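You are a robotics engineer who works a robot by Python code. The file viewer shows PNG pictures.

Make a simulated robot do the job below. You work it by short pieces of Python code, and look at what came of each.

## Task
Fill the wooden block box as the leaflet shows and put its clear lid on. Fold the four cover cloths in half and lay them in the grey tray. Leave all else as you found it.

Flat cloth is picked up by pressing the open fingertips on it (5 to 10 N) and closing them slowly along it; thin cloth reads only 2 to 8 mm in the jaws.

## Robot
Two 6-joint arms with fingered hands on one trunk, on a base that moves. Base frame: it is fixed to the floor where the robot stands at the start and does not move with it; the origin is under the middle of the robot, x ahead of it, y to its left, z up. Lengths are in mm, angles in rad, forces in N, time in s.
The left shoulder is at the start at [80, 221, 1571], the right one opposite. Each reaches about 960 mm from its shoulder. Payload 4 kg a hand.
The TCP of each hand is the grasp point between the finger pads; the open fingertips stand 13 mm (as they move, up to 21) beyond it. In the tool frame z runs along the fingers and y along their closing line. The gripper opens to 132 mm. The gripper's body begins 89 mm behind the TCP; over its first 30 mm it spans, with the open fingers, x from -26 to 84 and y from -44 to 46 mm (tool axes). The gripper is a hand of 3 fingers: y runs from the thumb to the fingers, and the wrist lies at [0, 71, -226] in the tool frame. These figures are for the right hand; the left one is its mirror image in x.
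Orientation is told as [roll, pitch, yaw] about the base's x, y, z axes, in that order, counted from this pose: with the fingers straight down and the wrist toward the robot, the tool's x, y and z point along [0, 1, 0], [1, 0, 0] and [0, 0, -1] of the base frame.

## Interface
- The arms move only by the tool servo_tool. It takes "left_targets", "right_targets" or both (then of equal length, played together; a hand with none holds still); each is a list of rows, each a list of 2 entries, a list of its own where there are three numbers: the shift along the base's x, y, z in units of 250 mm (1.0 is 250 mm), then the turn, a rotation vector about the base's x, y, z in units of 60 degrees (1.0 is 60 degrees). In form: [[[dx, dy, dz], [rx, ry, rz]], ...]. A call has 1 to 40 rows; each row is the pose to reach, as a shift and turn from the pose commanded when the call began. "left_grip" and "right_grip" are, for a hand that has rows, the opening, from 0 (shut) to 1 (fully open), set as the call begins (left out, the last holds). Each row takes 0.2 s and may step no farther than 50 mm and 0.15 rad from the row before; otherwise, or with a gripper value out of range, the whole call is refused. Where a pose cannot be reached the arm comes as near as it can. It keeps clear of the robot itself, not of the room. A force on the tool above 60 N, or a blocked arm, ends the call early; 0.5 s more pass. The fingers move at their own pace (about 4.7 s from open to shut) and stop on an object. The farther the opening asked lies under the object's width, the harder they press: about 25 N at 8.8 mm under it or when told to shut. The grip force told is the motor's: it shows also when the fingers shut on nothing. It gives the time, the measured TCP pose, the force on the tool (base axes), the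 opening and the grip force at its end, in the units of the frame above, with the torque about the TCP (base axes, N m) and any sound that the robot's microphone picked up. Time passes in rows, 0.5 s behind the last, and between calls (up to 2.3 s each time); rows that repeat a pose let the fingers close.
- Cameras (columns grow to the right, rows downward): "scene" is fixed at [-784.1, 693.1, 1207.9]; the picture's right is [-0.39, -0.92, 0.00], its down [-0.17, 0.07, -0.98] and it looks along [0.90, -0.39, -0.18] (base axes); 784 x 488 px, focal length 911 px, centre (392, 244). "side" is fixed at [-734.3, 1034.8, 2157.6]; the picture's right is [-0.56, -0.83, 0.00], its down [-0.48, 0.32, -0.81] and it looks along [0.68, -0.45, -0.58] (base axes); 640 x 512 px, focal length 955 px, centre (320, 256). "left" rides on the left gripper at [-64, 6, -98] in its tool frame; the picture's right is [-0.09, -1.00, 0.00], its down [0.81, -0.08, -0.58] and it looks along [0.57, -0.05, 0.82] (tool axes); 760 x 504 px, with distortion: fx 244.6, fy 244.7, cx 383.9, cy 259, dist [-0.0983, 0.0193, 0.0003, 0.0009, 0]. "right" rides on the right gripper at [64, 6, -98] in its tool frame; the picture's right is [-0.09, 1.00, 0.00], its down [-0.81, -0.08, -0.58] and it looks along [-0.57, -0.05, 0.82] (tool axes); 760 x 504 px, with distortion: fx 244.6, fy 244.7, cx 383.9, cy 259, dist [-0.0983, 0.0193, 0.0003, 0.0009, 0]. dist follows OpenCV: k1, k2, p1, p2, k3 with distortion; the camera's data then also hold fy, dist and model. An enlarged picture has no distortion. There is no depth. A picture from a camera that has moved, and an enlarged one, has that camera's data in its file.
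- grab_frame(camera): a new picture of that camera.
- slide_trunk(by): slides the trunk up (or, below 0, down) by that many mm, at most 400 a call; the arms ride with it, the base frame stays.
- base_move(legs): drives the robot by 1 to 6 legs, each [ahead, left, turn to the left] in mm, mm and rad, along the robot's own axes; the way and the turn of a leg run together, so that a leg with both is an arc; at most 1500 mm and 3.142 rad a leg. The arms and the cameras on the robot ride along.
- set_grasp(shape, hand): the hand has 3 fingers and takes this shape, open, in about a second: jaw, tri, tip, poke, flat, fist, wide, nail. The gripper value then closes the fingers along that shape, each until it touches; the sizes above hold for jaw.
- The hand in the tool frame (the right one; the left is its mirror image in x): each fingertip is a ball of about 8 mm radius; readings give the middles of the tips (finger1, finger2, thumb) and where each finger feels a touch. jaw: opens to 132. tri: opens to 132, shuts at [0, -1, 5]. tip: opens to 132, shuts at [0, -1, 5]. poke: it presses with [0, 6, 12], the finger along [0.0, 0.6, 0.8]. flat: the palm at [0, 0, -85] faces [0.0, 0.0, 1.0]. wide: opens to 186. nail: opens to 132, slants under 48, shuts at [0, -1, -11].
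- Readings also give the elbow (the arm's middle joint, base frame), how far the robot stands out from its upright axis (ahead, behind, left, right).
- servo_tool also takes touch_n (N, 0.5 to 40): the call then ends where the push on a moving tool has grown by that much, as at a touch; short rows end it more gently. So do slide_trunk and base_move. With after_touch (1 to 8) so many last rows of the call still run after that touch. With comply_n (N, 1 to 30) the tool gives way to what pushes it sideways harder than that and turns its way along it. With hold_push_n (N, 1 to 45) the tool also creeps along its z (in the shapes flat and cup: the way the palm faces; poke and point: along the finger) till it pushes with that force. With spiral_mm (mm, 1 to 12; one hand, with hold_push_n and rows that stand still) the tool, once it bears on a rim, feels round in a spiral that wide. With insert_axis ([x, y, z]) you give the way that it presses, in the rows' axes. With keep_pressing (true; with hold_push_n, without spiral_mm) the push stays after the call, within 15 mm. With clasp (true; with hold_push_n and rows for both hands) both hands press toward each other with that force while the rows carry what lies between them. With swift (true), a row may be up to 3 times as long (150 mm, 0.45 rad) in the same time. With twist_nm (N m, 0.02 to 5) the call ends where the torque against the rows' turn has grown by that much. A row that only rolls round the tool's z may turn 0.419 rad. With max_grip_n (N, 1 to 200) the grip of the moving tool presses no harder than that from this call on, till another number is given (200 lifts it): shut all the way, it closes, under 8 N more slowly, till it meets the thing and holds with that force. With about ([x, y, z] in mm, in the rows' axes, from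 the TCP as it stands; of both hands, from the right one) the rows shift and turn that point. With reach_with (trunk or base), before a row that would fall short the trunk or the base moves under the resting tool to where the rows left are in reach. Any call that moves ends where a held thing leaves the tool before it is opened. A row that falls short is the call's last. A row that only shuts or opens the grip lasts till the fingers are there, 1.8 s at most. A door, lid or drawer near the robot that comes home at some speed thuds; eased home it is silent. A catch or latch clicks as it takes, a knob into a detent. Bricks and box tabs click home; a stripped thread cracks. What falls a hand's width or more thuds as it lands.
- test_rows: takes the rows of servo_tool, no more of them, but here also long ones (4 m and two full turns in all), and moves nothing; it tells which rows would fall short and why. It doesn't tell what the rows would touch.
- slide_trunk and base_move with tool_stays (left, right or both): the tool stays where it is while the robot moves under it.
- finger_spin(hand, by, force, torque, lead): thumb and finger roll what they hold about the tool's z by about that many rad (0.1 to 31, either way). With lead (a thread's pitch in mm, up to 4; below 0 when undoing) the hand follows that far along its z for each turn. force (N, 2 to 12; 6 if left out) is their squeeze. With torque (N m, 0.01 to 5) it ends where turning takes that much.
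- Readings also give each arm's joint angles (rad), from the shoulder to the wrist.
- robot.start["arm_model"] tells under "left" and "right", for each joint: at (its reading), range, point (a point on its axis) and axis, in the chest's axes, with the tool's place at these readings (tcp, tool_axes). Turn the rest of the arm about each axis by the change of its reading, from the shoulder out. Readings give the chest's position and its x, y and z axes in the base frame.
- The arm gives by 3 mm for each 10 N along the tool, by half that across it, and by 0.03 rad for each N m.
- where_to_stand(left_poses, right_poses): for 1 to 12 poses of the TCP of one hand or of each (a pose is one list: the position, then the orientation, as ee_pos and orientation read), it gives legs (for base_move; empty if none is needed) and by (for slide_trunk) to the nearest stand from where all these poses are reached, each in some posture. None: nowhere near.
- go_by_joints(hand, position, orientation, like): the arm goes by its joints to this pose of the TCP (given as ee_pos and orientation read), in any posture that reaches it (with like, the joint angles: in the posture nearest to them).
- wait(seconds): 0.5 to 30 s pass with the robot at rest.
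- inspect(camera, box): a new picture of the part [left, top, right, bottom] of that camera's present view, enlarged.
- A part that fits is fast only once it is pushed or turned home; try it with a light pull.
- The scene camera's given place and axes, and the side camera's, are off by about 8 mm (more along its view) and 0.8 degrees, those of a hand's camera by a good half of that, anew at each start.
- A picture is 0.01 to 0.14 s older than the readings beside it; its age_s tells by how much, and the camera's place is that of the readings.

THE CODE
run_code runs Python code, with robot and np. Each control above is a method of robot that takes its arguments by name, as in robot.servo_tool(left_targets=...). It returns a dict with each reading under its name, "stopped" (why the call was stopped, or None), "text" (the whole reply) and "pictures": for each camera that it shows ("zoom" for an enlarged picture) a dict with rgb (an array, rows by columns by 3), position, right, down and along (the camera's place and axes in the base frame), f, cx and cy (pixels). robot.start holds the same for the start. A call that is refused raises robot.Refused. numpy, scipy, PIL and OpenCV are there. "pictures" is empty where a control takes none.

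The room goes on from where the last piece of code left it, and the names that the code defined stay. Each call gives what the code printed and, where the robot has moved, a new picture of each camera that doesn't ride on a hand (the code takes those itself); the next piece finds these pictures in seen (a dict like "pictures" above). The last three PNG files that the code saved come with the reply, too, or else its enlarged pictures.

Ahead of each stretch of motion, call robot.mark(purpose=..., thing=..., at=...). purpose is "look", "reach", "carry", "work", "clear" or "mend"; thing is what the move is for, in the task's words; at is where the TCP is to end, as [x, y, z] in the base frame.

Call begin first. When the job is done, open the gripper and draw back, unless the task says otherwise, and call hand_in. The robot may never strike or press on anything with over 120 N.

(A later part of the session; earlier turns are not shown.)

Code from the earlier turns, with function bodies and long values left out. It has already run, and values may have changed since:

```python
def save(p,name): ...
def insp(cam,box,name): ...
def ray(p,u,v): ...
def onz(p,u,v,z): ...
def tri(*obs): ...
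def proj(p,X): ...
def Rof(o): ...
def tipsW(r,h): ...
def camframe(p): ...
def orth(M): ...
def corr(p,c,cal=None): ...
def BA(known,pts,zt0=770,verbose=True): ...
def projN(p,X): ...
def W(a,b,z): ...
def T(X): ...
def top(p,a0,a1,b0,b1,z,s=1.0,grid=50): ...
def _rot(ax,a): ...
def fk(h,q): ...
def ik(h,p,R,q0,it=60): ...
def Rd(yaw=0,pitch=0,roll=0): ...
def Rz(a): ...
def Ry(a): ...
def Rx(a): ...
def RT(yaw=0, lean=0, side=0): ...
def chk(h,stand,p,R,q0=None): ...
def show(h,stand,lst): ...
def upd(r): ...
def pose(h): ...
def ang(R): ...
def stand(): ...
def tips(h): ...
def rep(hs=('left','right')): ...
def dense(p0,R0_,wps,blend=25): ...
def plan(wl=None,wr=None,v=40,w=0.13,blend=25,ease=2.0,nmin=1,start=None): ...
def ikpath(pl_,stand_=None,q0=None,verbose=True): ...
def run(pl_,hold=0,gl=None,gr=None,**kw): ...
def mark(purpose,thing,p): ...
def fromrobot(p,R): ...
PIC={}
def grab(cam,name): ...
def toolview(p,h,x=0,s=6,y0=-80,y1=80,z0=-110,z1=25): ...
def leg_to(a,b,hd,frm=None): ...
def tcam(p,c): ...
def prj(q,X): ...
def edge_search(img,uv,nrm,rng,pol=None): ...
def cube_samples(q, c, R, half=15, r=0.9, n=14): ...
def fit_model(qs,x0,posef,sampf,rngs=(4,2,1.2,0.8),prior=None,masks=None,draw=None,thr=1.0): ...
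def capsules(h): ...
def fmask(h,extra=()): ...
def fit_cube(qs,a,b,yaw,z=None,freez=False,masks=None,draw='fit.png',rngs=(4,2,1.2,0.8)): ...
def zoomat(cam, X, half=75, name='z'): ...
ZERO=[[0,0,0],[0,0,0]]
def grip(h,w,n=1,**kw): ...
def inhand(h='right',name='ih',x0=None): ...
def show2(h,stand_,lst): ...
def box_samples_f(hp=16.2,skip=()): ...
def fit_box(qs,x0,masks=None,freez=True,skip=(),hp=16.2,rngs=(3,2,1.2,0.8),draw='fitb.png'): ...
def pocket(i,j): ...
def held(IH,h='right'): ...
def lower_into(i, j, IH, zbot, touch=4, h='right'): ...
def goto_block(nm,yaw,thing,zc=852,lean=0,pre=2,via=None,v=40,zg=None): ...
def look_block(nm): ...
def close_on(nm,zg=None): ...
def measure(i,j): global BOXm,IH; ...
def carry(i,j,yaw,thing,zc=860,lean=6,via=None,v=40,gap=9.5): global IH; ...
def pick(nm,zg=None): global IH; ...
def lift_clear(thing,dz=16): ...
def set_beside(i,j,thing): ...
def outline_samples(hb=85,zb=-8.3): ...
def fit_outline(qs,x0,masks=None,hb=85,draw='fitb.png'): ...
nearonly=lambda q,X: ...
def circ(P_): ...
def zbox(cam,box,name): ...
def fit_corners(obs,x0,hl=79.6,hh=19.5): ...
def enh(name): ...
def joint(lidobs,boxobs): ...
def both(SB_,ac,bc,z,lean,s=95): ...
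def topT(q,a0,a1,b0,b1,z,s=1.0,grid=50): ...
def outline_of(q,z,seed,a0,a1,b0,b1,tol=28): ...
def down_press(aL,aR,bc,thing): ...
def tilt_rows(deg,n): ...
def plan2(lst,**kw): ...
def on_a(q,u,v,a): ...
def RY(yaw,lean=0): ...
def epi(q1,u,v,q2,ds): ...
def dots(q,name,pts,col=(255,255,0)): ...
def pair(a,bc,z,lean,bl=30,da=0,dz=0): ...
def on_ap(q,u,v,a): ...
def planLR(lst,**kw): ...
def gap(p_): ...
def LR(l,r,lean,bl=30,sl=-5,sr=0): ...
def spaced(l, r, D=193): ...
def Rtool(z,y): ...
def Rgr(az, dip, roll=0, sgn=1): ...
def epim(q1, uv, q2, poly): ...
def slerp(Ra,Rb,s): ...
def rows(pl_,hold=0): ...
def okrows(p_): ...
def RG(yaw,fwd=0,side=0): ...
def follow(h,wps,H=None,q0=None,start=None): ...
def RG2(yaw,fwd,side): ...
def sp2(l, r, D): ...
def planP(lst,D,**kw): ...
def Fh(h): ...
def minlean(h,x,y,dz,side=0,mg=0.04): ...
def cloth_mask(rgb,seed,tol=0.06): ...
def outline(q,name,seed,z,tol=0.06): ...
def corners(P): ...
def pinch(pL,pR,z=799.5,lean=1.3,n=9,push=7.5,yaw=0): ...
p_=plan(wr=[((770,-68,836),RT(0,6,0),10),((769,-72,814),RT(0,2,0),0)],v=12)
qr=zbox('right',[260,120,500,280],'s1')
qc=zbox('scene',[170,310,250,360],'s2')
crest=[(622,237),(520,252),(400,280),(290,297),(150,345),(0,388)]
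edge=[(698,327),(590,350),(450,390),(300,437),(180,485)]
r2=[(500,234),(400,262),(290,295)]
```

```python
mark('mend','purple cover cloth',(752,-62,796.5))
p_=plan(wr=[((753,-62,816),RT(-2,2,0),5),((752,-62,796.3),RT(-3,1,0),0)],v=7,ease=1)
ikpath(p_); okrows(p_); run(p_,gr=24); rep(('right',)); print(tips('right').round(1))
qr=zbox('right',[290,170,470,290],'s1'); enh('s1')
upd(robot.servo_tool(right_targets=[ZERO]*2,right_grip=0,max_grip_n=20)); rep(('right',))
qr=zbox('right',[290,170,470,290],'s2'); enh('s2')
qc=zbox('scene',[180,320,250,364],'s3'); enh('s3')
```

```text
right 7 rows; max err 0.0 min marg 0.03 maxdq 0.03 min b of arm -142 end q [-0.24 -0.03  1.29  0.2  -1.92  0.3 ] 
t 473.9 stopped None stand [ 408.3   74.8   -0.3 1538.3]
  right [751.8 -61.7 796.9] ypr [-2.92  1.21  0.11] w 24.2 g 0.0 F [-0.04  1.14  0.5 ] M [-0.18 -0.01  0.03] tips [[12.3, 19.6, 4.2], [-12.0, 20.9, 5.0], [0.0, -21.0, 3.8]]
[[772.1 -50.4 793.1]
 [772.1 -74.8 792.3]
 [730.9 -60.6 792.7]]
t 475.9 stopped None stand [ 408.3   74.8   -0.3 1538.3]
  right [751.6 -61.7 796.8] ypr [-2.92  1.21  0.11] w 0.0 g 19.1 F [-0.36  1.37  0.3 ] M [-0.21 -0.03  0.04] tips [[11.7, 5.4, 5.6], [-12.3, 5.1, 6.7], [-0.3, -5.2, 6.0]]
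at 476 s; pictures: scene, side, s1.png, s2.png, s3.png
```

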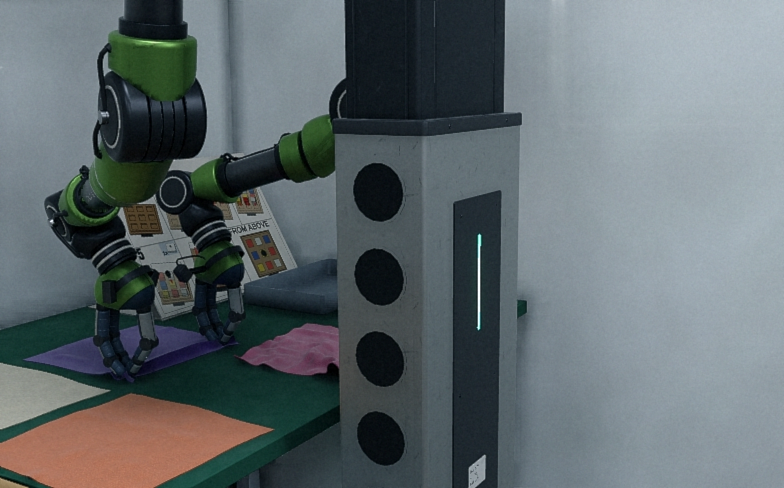

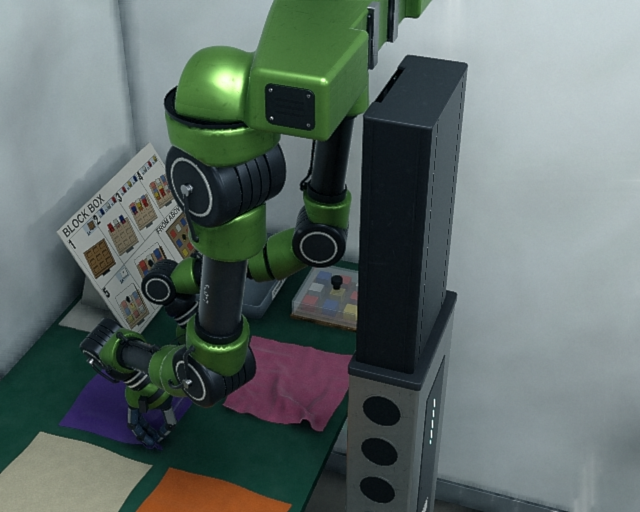

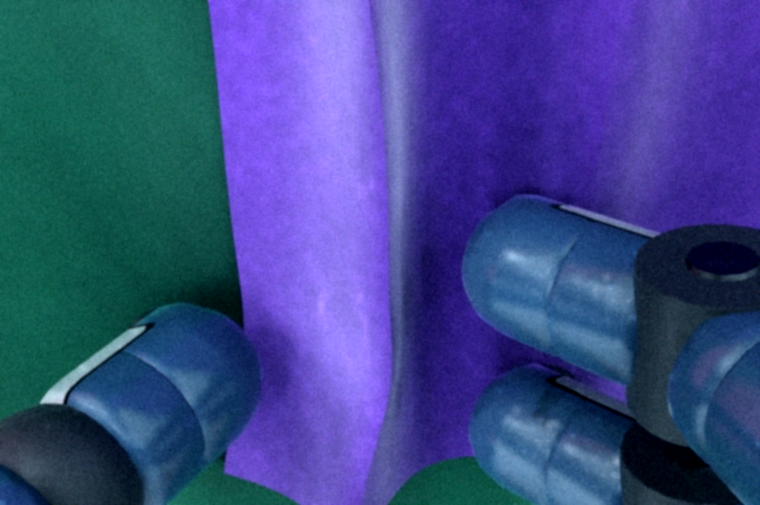

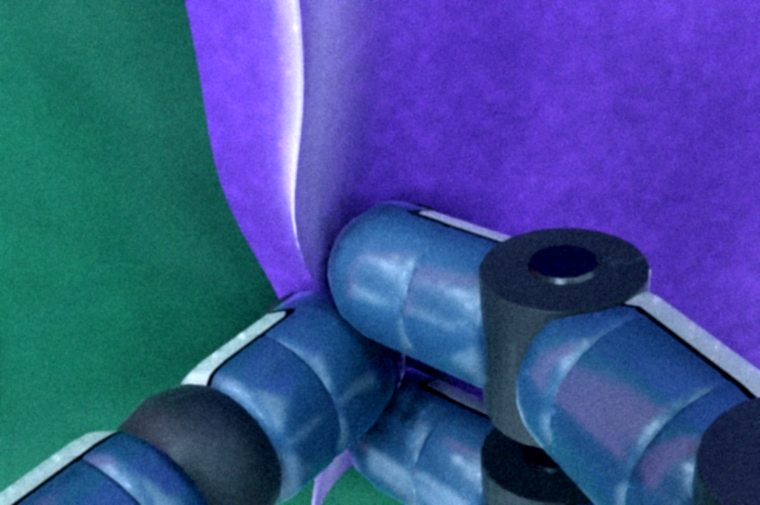

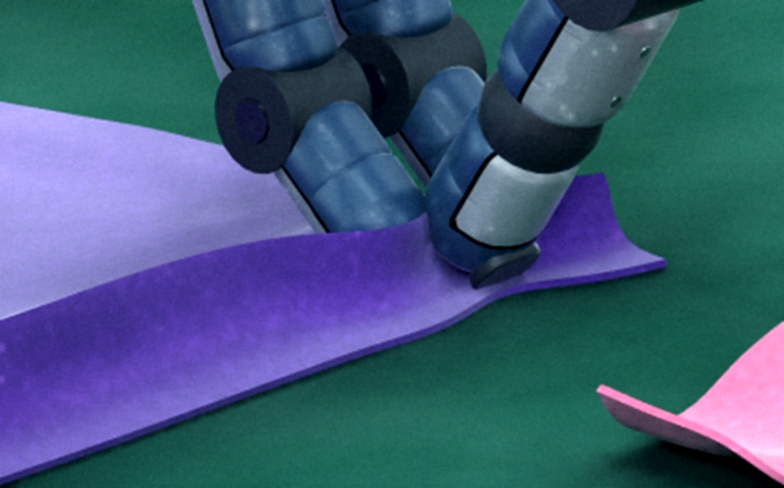

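```python
mark('carry','purple cover cloth',(775,-530,803))
wl=[((762,129,815),RT(6,3,0),8),((770,128,900),RT(0,22,0),40),((765,110,1010),RT(0,38,0),50),((728,-20,1070),RT(0,46,0),0)]
wr=[((756,-63,815),RT(-2,3,0),8),((770,-66,900),RT(0,22,0),40),((765,-85,1010),RT(0,38,0),50),((728,-215,1070),RT(0,46,-1),0)]
p_=plan(wl=wl,wr=wr,v=26,ease=4); gap(p_); ikpath(p_); okrows(p_); run(p_); rep()
qc=zbox('scene',[110,130,350,330],'s1'); enh('s1')
qs=zbox('side',[130,220,330,380],'s2'); enh('s2')
grab('right','s3')
```

```text
gap [189. 191. 192. 193. 193. 194. 194. 194. 195. 195. 195. 195. 195. 195. 195. 195. 195. 195.]
left 18 rows; max err 0.0 min marg 0.02 maxdq 0.14 min b of arm -20 end q [-1.19 -0.06  2.08 -0.1  -1.98  1.15] 
right 18 rows; max err 0.0 min marg 0.06 maxdq 0.14 min b of arm -213 end q [ 0.47 -0.65  2.51  0.03 -1.76 -0.47] 
Traceback (most recent call last):
  File "code233", line 5, in <module>
    p_=plan(wl=wl,wr=wr,v=26,ease=4); gap(p_); ikpath(p_); okrows(p_); run(p_); rep()
                                                           ~~~~~~^^^^
  File "code181", line 14, in okrows
    t=robot.test_rows(**rows(p_))['text']; assert t.startswith('every'),t
                                                  ~~~~~~~~~~~~^^^^^^^^^
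AssertionError: right hand would fall short: row 15, 16, 17, 18 (row 15: the arm would meet the robot's body; short by 4.0 mm and 0.0 rad; no clear posture reaches the last pose from here; it does with the base 71.0 mm ahead and 71.0 to the left; it does with the tool turned by [0.0, -0.227, -0.122] rad about the base axes; with reach_with the robot looks for a place from which the rows are in reach)
left fingertips at the last pose, as now bent (base frame): [[614.0, 407.0, 1069.0], [600.0, 426.0, 1069.0], [600.0, 412.0, 1062.0]]
right fingertips at the last pose, as now bent (base frame): [[715.0, 269.0, 1069.0], [729.0, 249.0, 1069.0], [716.0, 255.0, 1063.0]]
at 476 s; pictures: scene, side
```

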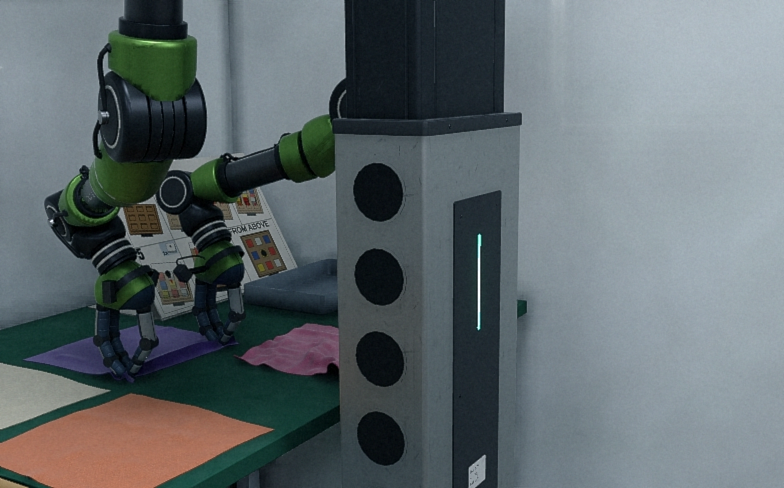

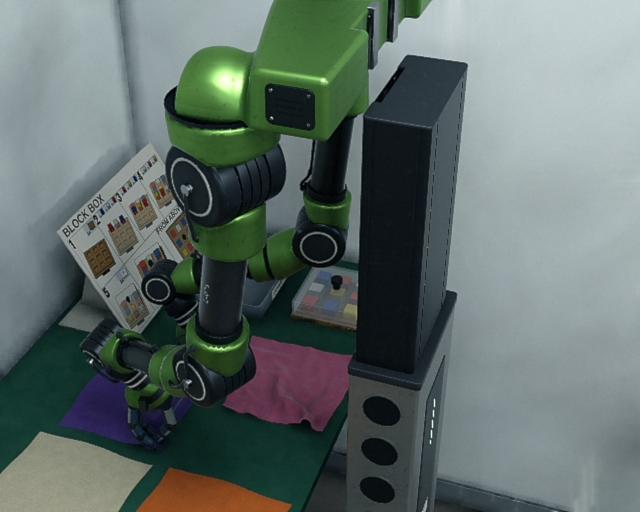

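```python
wl=[((762,129,815),RT(6,3,0),8),((780,128,900),RT(0,22,0),40),((800,110,1010),RT(0,38,0),50),((810,-20,1070),RT(0,46,0),0)]
wr=[((756,-63,815),RT(-2,3,0),8),((780,-66,900),RT(0,22,0),40),((800,-85,1010),RT(0,38,0),50),((810,-215,1070),RT(0,46,-1),0)]
p_=plan(wl=wl,wr=wr,v=26,ease=4); gap(p_); ok,Q=ikpath(p_); okrows(p_)
S3=(330,-240,0,1538); d=np.array([S3[0]-stand()[0],S3[1]-stand()[1],0]); st={h:(p_[h][-1][0]+d,p_[h][-1][1]) for h in p_}
def both2(lst,bL=-335,bR=-530,side=-1,**kw):
    return plan(wl=[((a,bL,z),RT(0,ln,0),bl) for a,z,ln,bl in lst],wr=[((a,bR,z),RT(0,ln,side),bl) for a,z,ln,bl in lst],**kw)
p2=both2([(733,1035,42,10),(750,1015,39,10),(880,895,28,20),(885,870,27,15),(830,850,22,30),(777,804,12,0)],v=22,start=st); ikpath(p2,S3,Q)
mark('carry','purple cover cloth',(777,-530,803))
run(p_); rep()
qc=zbox('scene',[110,130,350,330],'s1'); enh('s1')
qs=zbox('side',[110,220,310,380],'s2'); enh('s2')
grab('right','s3')
```

```text
gap [189. 191. 192. 193. 193. 194. 194. 194. 195. 195. 195. 195. 195. 195. 195. 195. 195. 195.]
left 18 rows; max err 0.0 min marg 0.05 maxdq 0.13 min b of arm -20 end q [-0.99  0.04  1.98 -0.09 -1.95  0.95] 
right 18 rows; max err 0.0 min marg 0.05 maxdq 0.13 min b of arm -213 end q [ 0.3  -0.4   2.37  0.01 -1.87 -0.3 ] 
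left 20 rows; max err 0.0 min marg 0.06 maxdq 0.15 min b of arm -335 end q [-0.68  0.5   0.6   0.3  -1.5   0.6 ] 
right 20 rows; max err 0.0 min marg 0.12 maxdq 0.12 min b of arm -527 end q [ 0.17  0.1   1.19 -0.1  -1.77 -0.16] 
t 480.0 stopped None stand [ 408.3   74.8   -0.3 1538.3]
  left [ 809.8  -21.2 1071.1] ypr [ 0.08 45.89 -0.22] w 0.0 g 20.1 F [-1.07 -6.4  -0.7 ] M [ 0.2  -0.17  0.28] tips [[-11.5, 5.0, 5.4], [11.3, 4.2, 4.8], [-0.5, -6.1, 4.9]]
  right [ 810.1 -215.4 1069.7] ypr [-0.01 45.79 -0.84] w 0.0 g 20.3 F [ 2.1   7.13 -1.1 ] M [-0.41  0.2  -0.33] tips [[11.7, 5.4, 5.6], [-11.4, 4.3, 5.9], [-0.3, -5.2, 6.0]]
at 481 s; pictures: scene, side, s1.png, s2.png, s3.png
```

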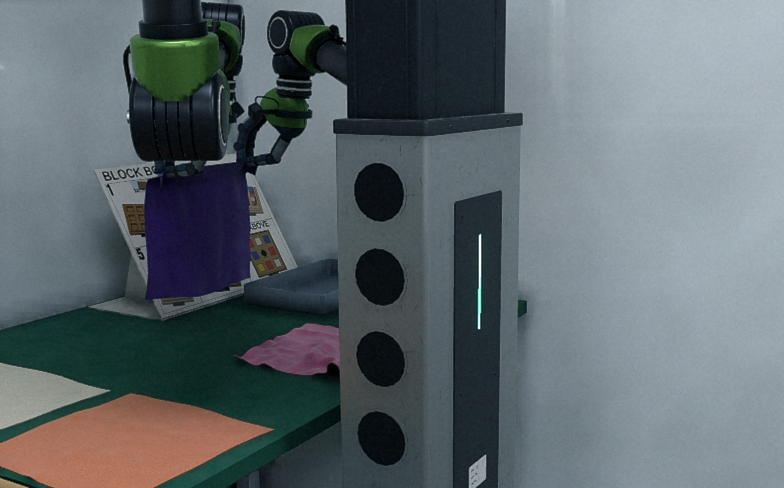

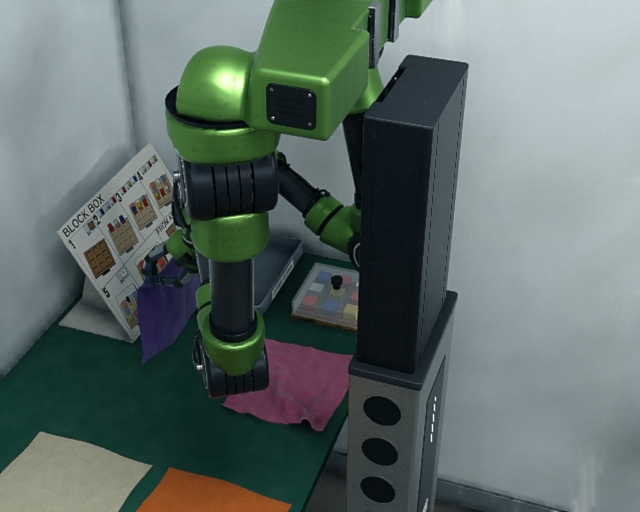

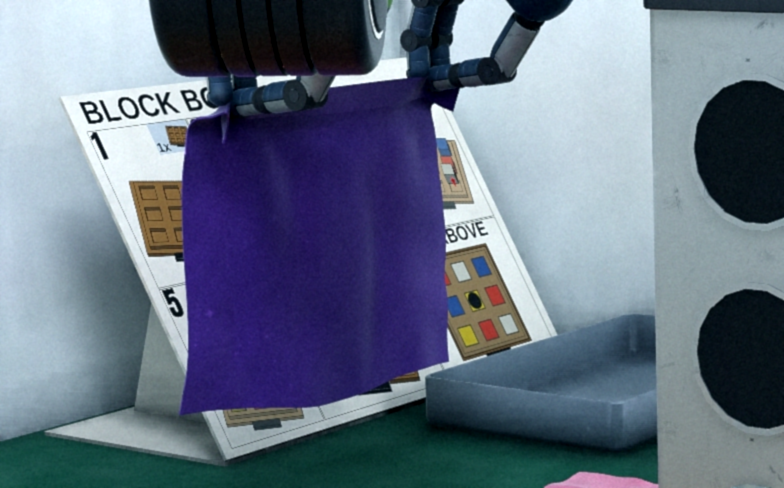

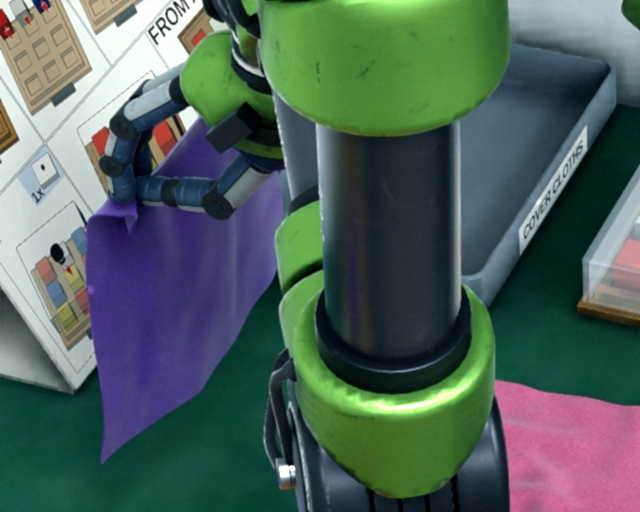

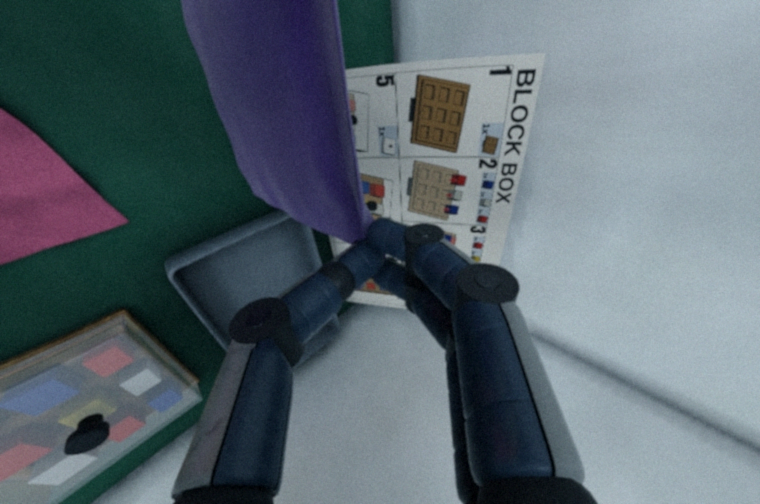

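```python
qr=tcam(PIC['s3'],'right'); ql=tcam(grab('left','s1'),'left')
print('BL',tri((qc,180,413),(qs,102,461)))
print('BR',tri((qc,448,362),(qr,253,193)))
print('TL',tri((qc,190,122),(qs,88,220)), 'flapL',tri((qc,224,143),(qs,131,231)))
bot=[(180,413),(230,408),(310,406),(380,385),(448,362)]
for uv in [(150,430),(203,390),(240,325),(275,280)]: print(epim(qs,uv,qc,bot))
```

```text
BL (array([843.77,  12.99, 864.88]), [1.3, 1.3])
BR (array([ 824.65, -231.85,  852.64]), [0.7, 0.7])
TL (array([ 833.99,    2.52, 1053.88]), [1.2, 1.2]) flapL (array([ 814.5 ,   -9.27, 1040.9 ]), [0.7, 0.7])
(array([831.6, -30.3, 860.1]), 0.1)
(array([823.2, -87.3, 850.8]), 0.1)
(array([ 832.5, -160.3,  847.7]), 0.1)
(array([ 830.5, -210.8,  849.7]), 0.0)
at 481 s; pictures: s1.png
```

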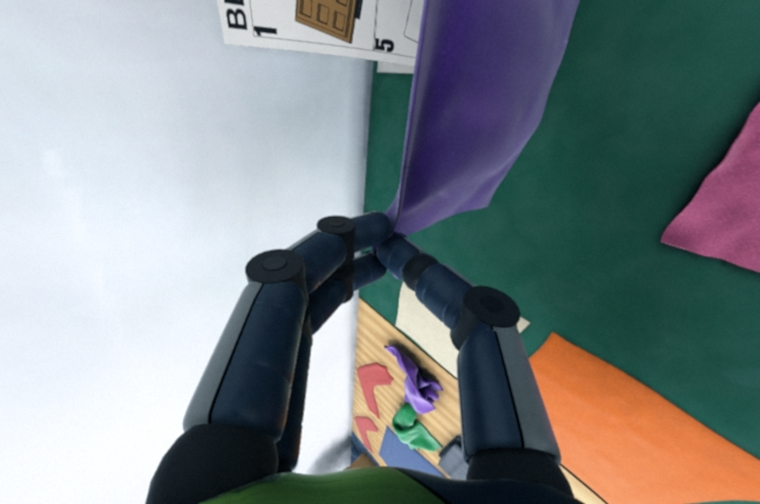

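```python
mark('carry','purple cover cloth',(777,-537,804))
upd(robot.base_move(legs=[leg_to(312,-242,0.0)])); rep()
qc=zbox('scene',[200,130,440,330],'s1'); enh('s1')
qs=zbox('side',[170,170,350,325],'s2'); enh('s2')
qr=tcam(grab('right','s3'),'right')
```

```text
t 484.1 stopped None stand [ 310.2 -245.2    0.5 1538.3]
  left [ 714.  -337.5 1070.7] ypr [ 0.61 46.12  0.52] w 0.0 g 20.3 F [-0.73 -6.27 -0.6 ] M [ 0.17 -0.14  0.26] tips [[-11.5, 5.0, 5.4], [11.3, 4.2, 4.8], [-0.5, -6.1, 4.9]]
  right [ 715.7 -531.6 1069.6] ypr [ 0.52 45.9  -0.38] w 0.0 g 19.8 F [ 1.54  7.04 -1.1 ] M [-0.41  0.12 -0.32] tips [[11.7, 5.4, 5.6], [-11.4, 4.3, 5.9], [-0.3, -5.2, 6.0]]
at 484 s; pictures: scene, side, s1.png, s2.png, s3.png
```

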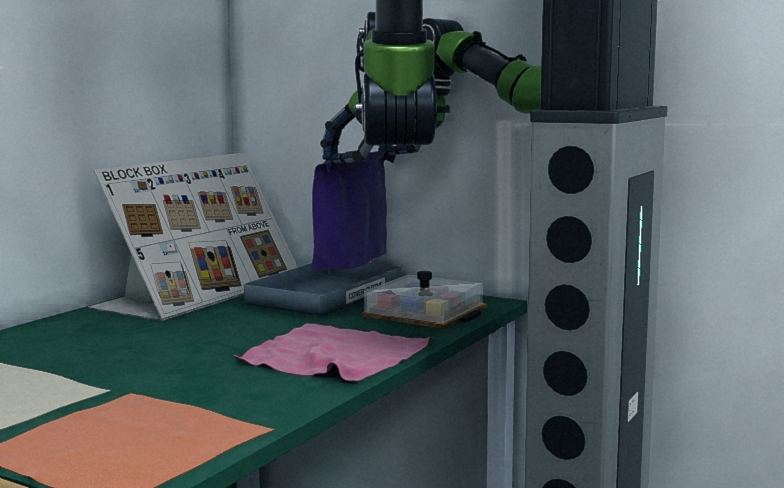

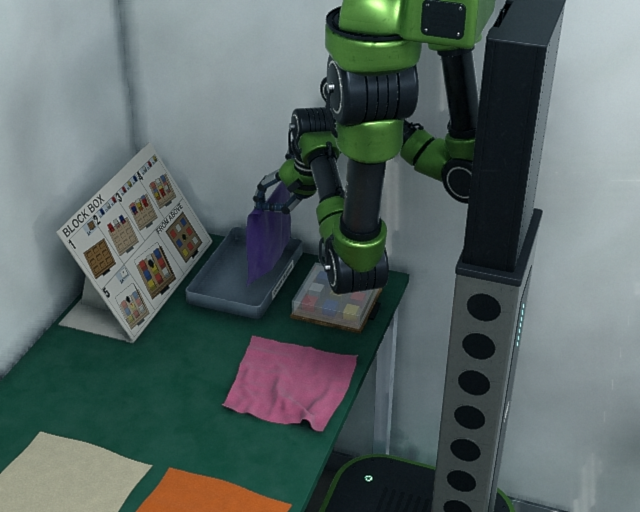

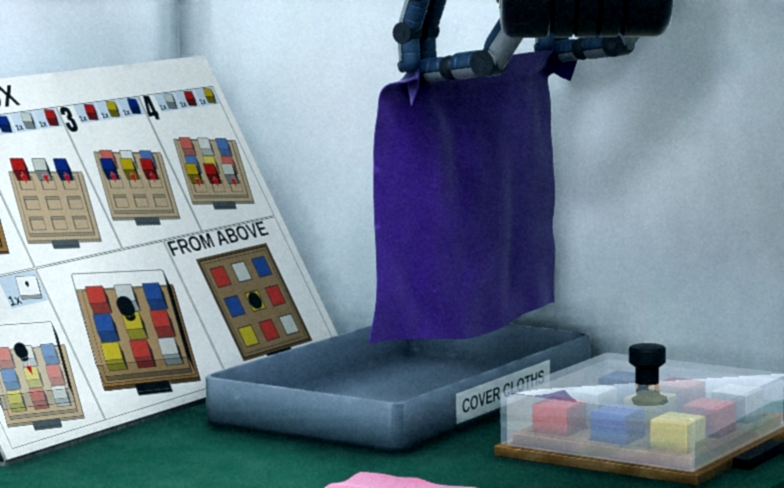

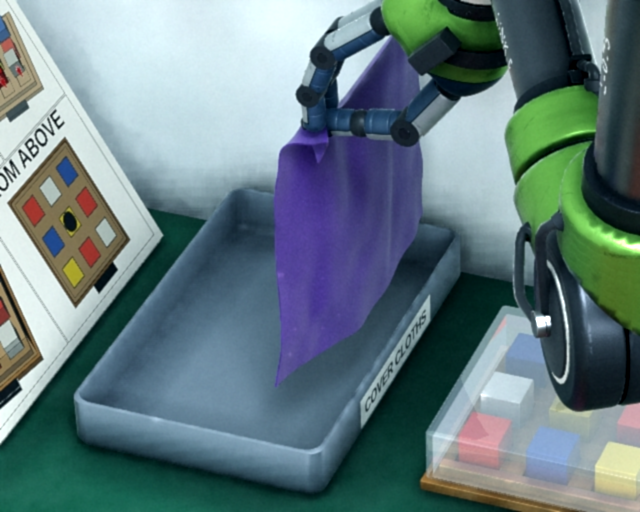

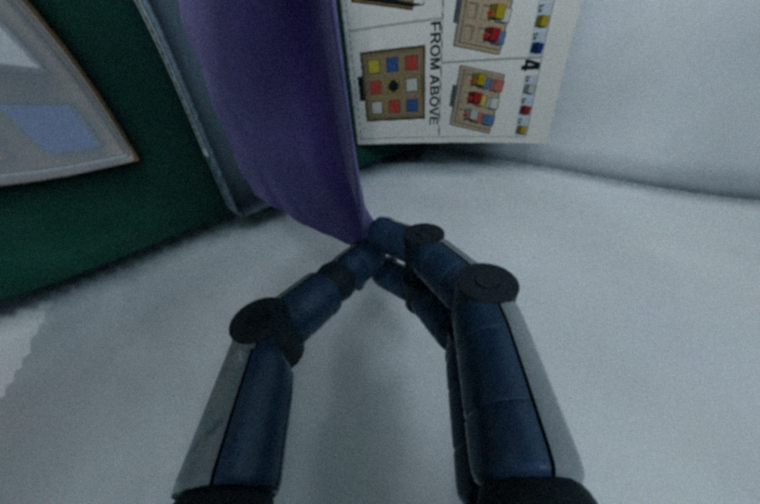

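```python
def both3(lst,bL=-345.5,bR=-536.5,side=-3,**kw):
    # rows: (a,z,lean,blend,dzL,daL)
    return plan(wl=[((a+da,bL,z+dz),RT(0,ln,0),bl) for a,z,ln,bl,dz,da in lst],wr=[((a,bR,z),RT(0,ln,side),bl) for a,z,ln,bl,dz,da in lst],**kw)
p_=both3([(714,1040,43,8,-6,-4),(715,1010,40,8,-8,-6),(759,991,38,15,-9,-4),(872,880,29,0,-10,0)],v=22); gap(p_); ikpath(p_); okrows(p_)
mark('work','purple cover cloth',(872,-536.5,880))
run(p_); rep()
qs=zbox('side',[180,215,310,319],'s1'); enh('s1')
ql=zbox('left',[250,0,650,300],'s2'); enh('s2')
qr=zbox('right',[110,0,510,300],'s3'); enh('s3')
```

```text
gap [194. 192. 191. 191. 191. 191. 191. 191. 191. 191. 191. 191. 191. 191. 191.]
left 15 rows; max err 0.0 min marg 0.06 maxdq 0.15 min b of arm -346 end q [-0.65  0.54  0.74  0.12 -1.43  0.61] 
right 15 rows; max err 0.0 min marg 0.14 maxdq 0.11 min b of arm -530 end q [ 0.15  0.16  1.33 -0.08 -1.68 -0.13] 
t 487.6 stopped None stand [ 310.1 -245.2    0.5 1538.3]
  left [ 871.5 -344.5  869.7] ypr [ 0.33 29.22  0.16] w 0.0 g 19.5 F [-0.85 -1.85  0.1 ] M [ 0.08 -0.09  0.08] tips [[-11.5, 5.0, 5.4], [12.0, 5.4, 5.1], [-0.4, -5.2, 4.2]]
  right [ 871.9 -535.   880.3] ypr [ 0.27 29.34 -3.11] w 0.0 g 20.3 F [ 0.79  3.13 -0.8 ] M [-0.37  0.08 -0.15] tips [[11.7, 5.4, 5.6], [-12.0, 5.3, 5.8], [-0.3, -5.2, 6.0]]
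at 488 s; pictures: scene, side, s1.png, s2.png, s3.png
```

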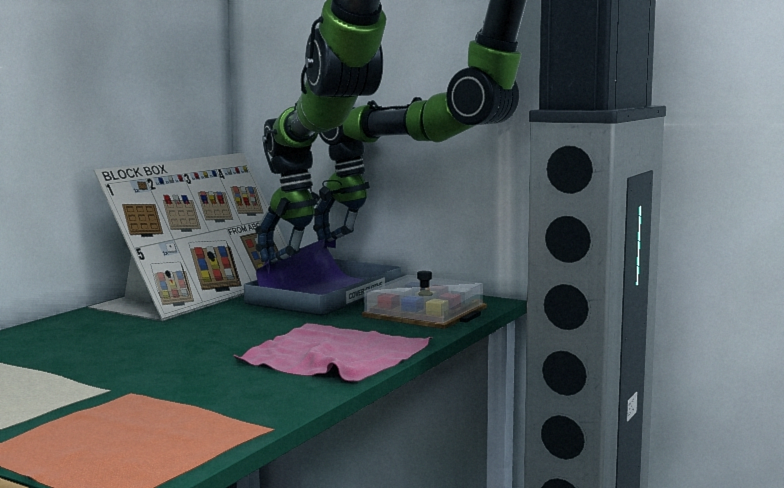

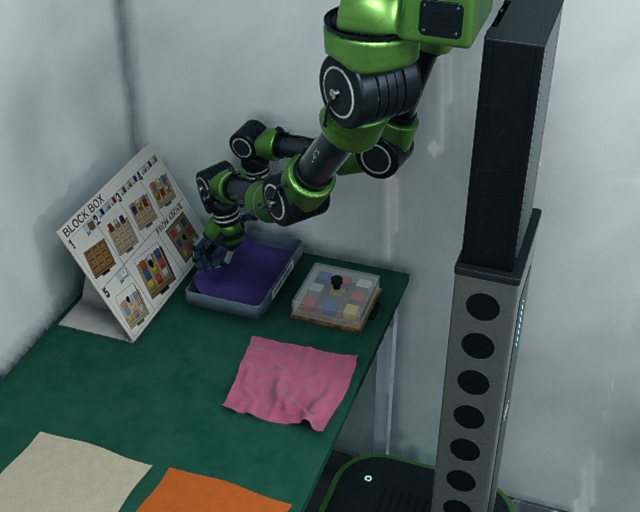

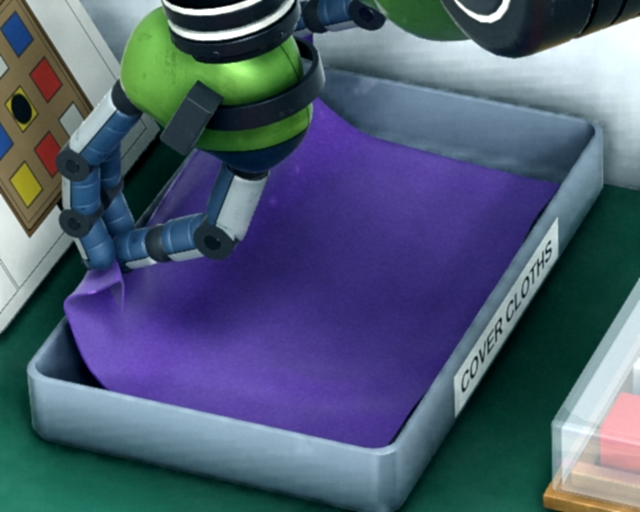

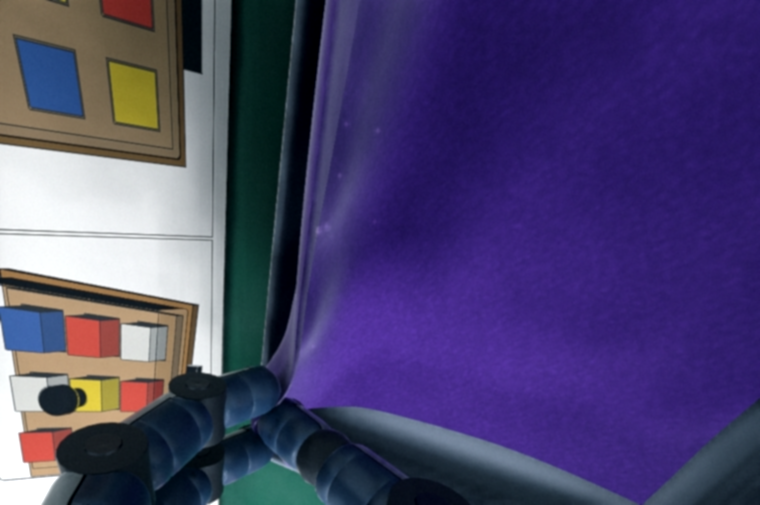

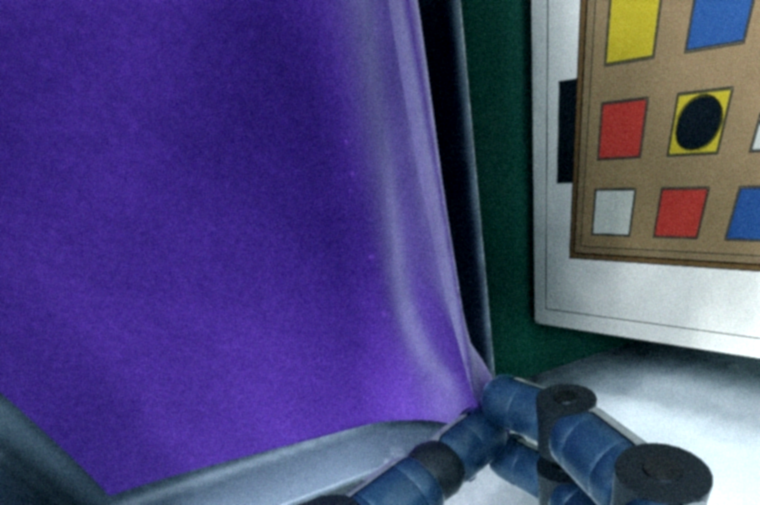

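```python
print('R corner',onz(qr,108,494,787.5),onz(qs,560,183,787.5), tri((qr,108,494),(qs,560,183)))
print('R edge',onz(qr,0,393,787.5),'side',onz(qr,300,445,787.5))
print('L corner',onz(ql,646,503,787.5),'edge',onz(ql,759,400,787.5),'side',onz(ql,500,450,787.5))
print('edge s',[onz(qs,*uv,787.5).round(0) for uv in [(390,442),(420,400),(528,232)]])
```

```text
R corner [ 733.66 -566.21  787.5 ] [ 735.97 -567.33  787.5 ] (array([ 734.91, -564.89,  789.49]), [0.1, 0.1])
R edge [ 733.72 -517.01  787.5 ] side [ 806.1  -572.35  787.5 ]
L corner [ 735.6  -320.35  787.5 ] edge [ 733.46 -369.85  787.5 ] side [ 791.46 -321.95  787.5 ]
edge s [array([ 735., -340.,  788.]), array([ 734., -375.,  788.]), array([ 736., -522.,  788.])]
at 488 s; pictures: none, as the robot has not moved
```

```python
p_=both3([(886,910,30,3,-10,0),(884,858,28,0,-8,0)],bL=-345,bR=-535,v=14); gap(p_); ikpath(p_); okrows(p_)
mark('work','purple cover cloth',(884,-535,858))
run(p_); rep()
qs=zbox('side',[180,215,310,319],'s1'); enh('s1')
ql=zbox('left',[300,0,760,340],'s2'); enh('s2')
qr=zbox('right',[0,0,460,340],'s3'); enh('s3')
```

```text
gap [191. 191. 190. 190. 190. 190. 190. 190.]
left 8 rows; max err 0.0 min marg 0.35 maxdq 0.13 min b of arm -345 end q [-0.63  0.7   0.38  0.13 -1.26  0.57] 
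right 8 rows; max err 0.0 min marg 0.28 maxdq 0.06 min b of arm -527 end q [ 0.14  0.22  1.19 -0.08 -1.61 -0.12] 
t 490.5 stopped None stand [ 310.2 -245.2    0.5 1538.3]
  left [ 884.4 -344.7  850.6] ypr [-0.45 28.13 -0.31] w 0.0 g 20.1 F [-0.38 -1.71 -0.2 ] M [ 0.11 -0.08  0.08] tips [[-11.5, 5.0, 5.4], [12.0, 5.4, 5.1], [-0.4, -5.2, 4.2]]
  right [ 884.1 -534.9  858. ] ypr [-0.21 28.05 -3.03] w 0.0 g 19.9 F [ 0.92  2.79 -0.8 ] M [-0.35  0.09 -0.13] tips [[11.7, 5.4, 5.6], [-12.0, 5.3, 5.8], [-0.3, -5.2, 6.0]]
at 490 s; pictures: scene, side, s1.png, s2.png, s3.png
```

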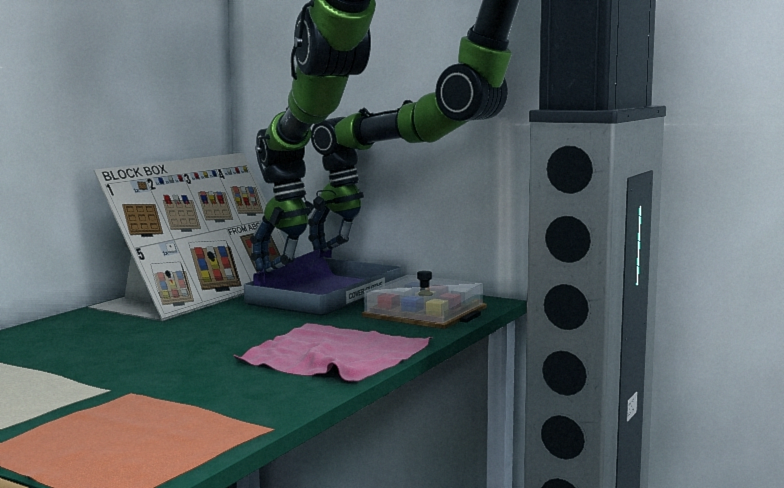

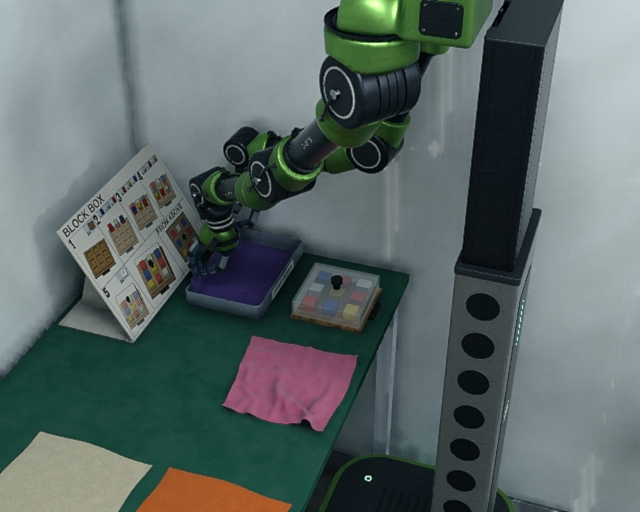

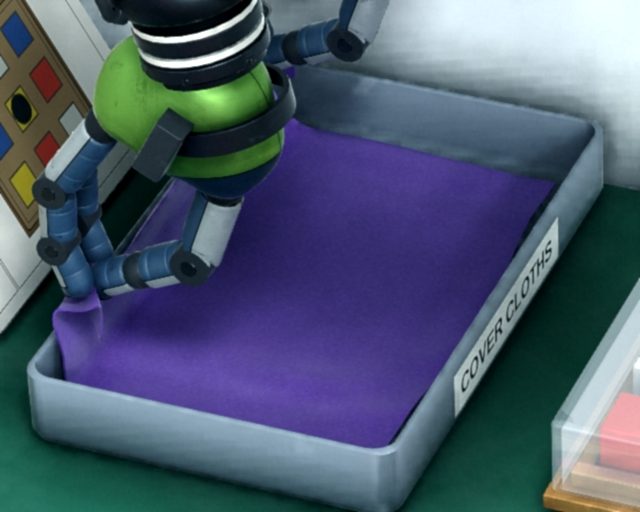

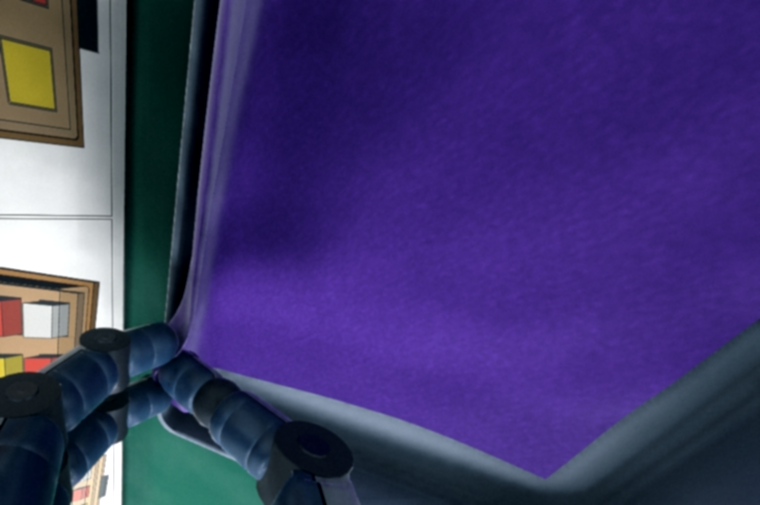

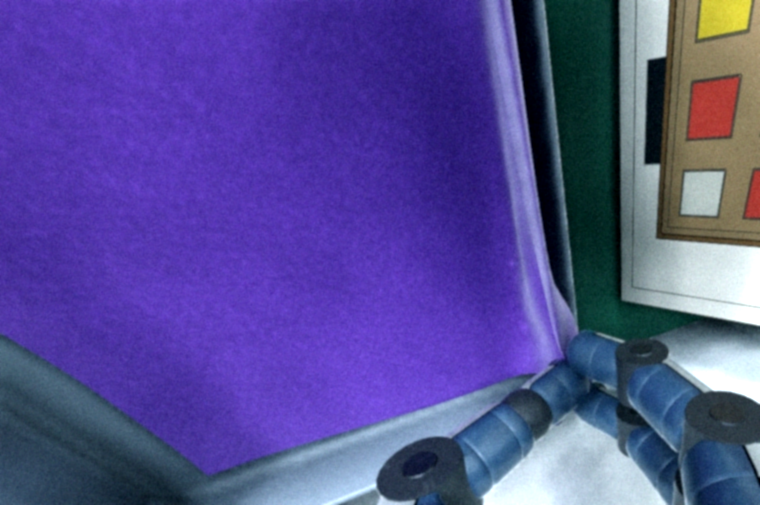

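```python
bL,bR=-344.7,-535
wl=[((850,bL,846),RT(0,25,0),25),((803,bL,833),RT(0,18,0),25),((768,bL,820),RT(0,14,0),4),((773,bL,808),RT(0,14,0),0)]
wr=[((846,bR,850),RT(0,20,-3),25),((796,bR,835),RT(0,11,-3),25),((760,bR,820),RT(0,5,-3),4),((765,bR,808),RT(0,4,-3),0)]
p_=plan(wl=wl,wr=wr,v=15); gap(p_); ikpath(p_); okrows(p_)
mark('work','purple cover cloth',(765,bR,808))
run(p_); rep()
qs=zbox('side',[180,215,310,319],'s1'); enh('s1')
ql=zbox('left',[160,40,560,320],'s2'); enh('s2')
qr=zbox('right',[200,40,600,320],'s3'); enh('s3')
```

```text
gap [190. 190. 190. 190. 190. 190. 190. 190. 190. 190. 190. 190.]
left 12 rows; max err 0.0 min marg 0.40 maxdq 0.10 min b of arm -345 end q [-0.69  0.55  0.53  0.28 -1.45  0.59] 
right 12 rows; max err 0.0 min marg 0.10 maxdq 0.08 min b of arm -526 end q [ 0.14  0.22  1.03 -0.13 -1.87 -0.12] 
t 493.3 stopped None stand [ 310.2 -245.2    0.5 1538.3]
  left [ 772.8 -343.9  808.4] ypr [ 0.18 13.69  0.04] w 0.0 g 19.6 F [-0.34 -1.49  0.8 ] M [-0.01 -0.04  0.03] tips [[-11.5, 5.0, 5.4], [12.0, 5.4, 5.1], [-0.4, -5.2, 4.2]]
  right [ 765.9 -535.2  808. ] ypr [ 0.16  3.91 -2.68] w 0.0 g 20.0 F [0.33 1.99 1.5 ] M [-0.11 -0.01  0.01] tips [[11.7, 5.4, 5.6], [-12.0, 5.3, 5.8], [0.5, -3.9, 4.7]]
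at 493 s; pictures: scene, side, s1.png, s2.png, s3.png
```

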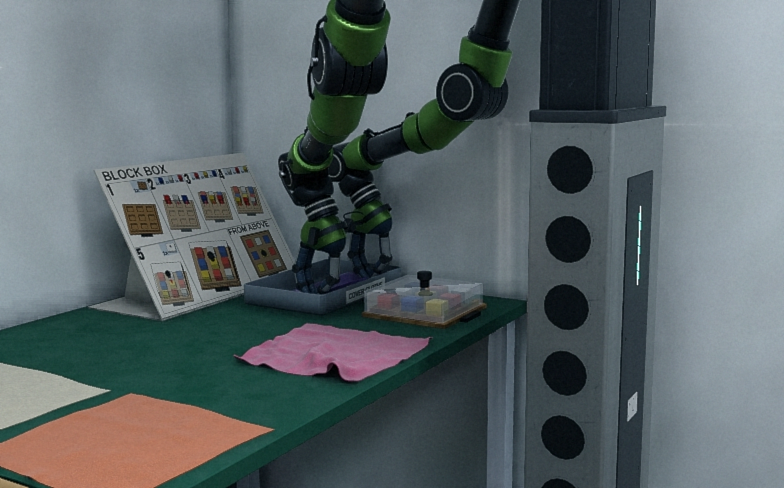

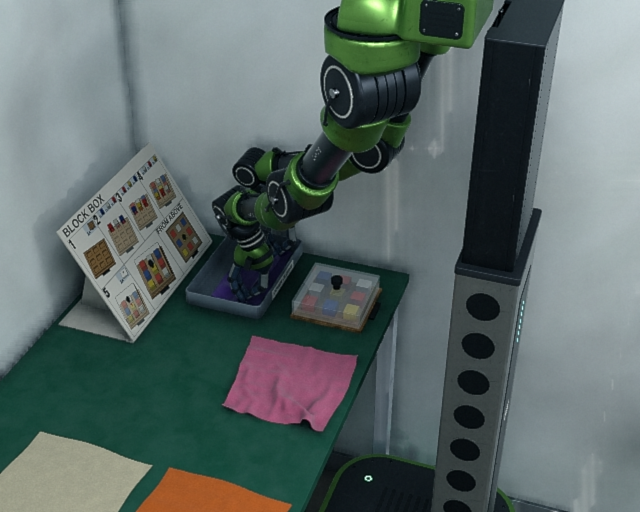

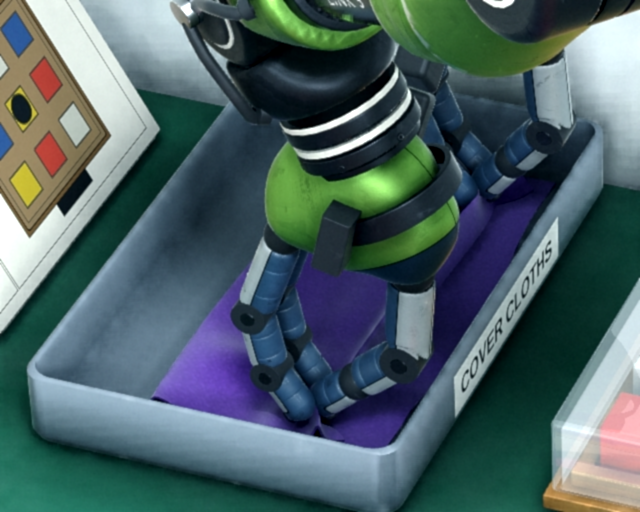

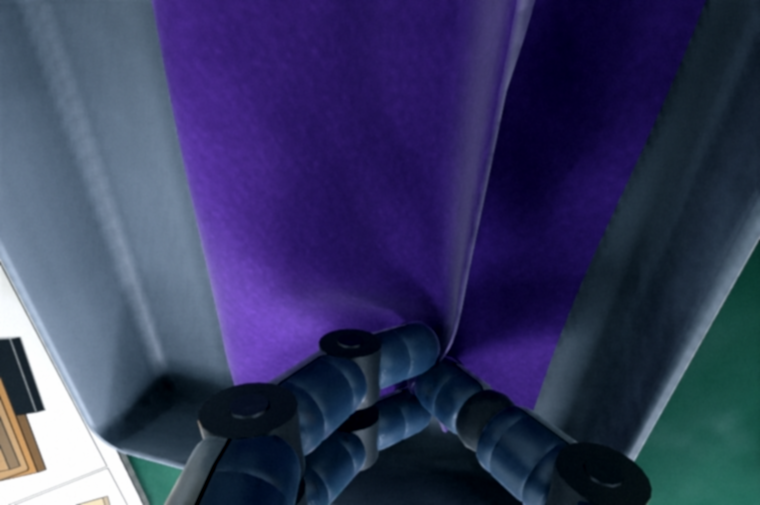

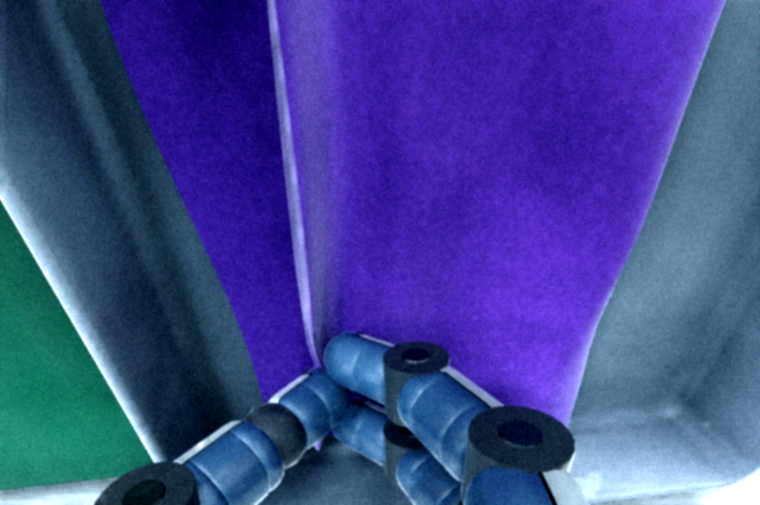

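```python
print('fold R',[onz(qr,*uv,797).round(0) for uv in [(722,5),(650,200),(590,340),(570,420)]],'edge',[onz(qr,*uv,787.5).round(0) for uv in [(105,5),(195,230),(260,395)]],'crest',[onz(qr,*uv,803).round(0) for uv in [(272,5),(295,200)]])
print('fold L',[onz(ql,*uv,797).round(0) for uv in [(153,5),(195,210),(232,380)]],'edge',[onz(ql,*uv,787.5).round(0) for uv in [(705,5),(605,235),(538,405)]],'crest',[onz(ql,*uv,803).round(0) for uv in [(532,5),(480,220)]])
qs=zbox('side',[228,282,268,314],'s1'); enh('s1')
qs2=zbox('side',[255,240,300,276],'s2'); enh('s2')
ql2=zbox('right',[330,0,760,286],'s3'); 
ql2=zbox('right',[290,170,450,290],'s3'); enh('s3')
```

```text
fold R [array([ 847., -455.,  797.]), array([ 847., -490.,  797.]), array([ 844., -529.,  797.]), array([ 846., -563.,  797.])] edge [array([ 728., -446.,  788.]), array([ 732., -488.,  788.]), array([ 736., -544.,  788.])] crest [array([ 761., -450.,  803.]), array([ 760., -481.,  803.])]
fold L [array([ 851., -427.,  797.]), array([ 852., -382.,  797.]), array([ 852., -320.,  797.])] edge [array([ 728., -436.,  788.]), array([ 732., -392.,  788.]), array([ 735., -333.,  788.])] crest [array([ 762., -431.,  803.]), array([ 765., -393.,  803.])]
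at 493 s; pictures: s1.png, s2.png, s3.png
```

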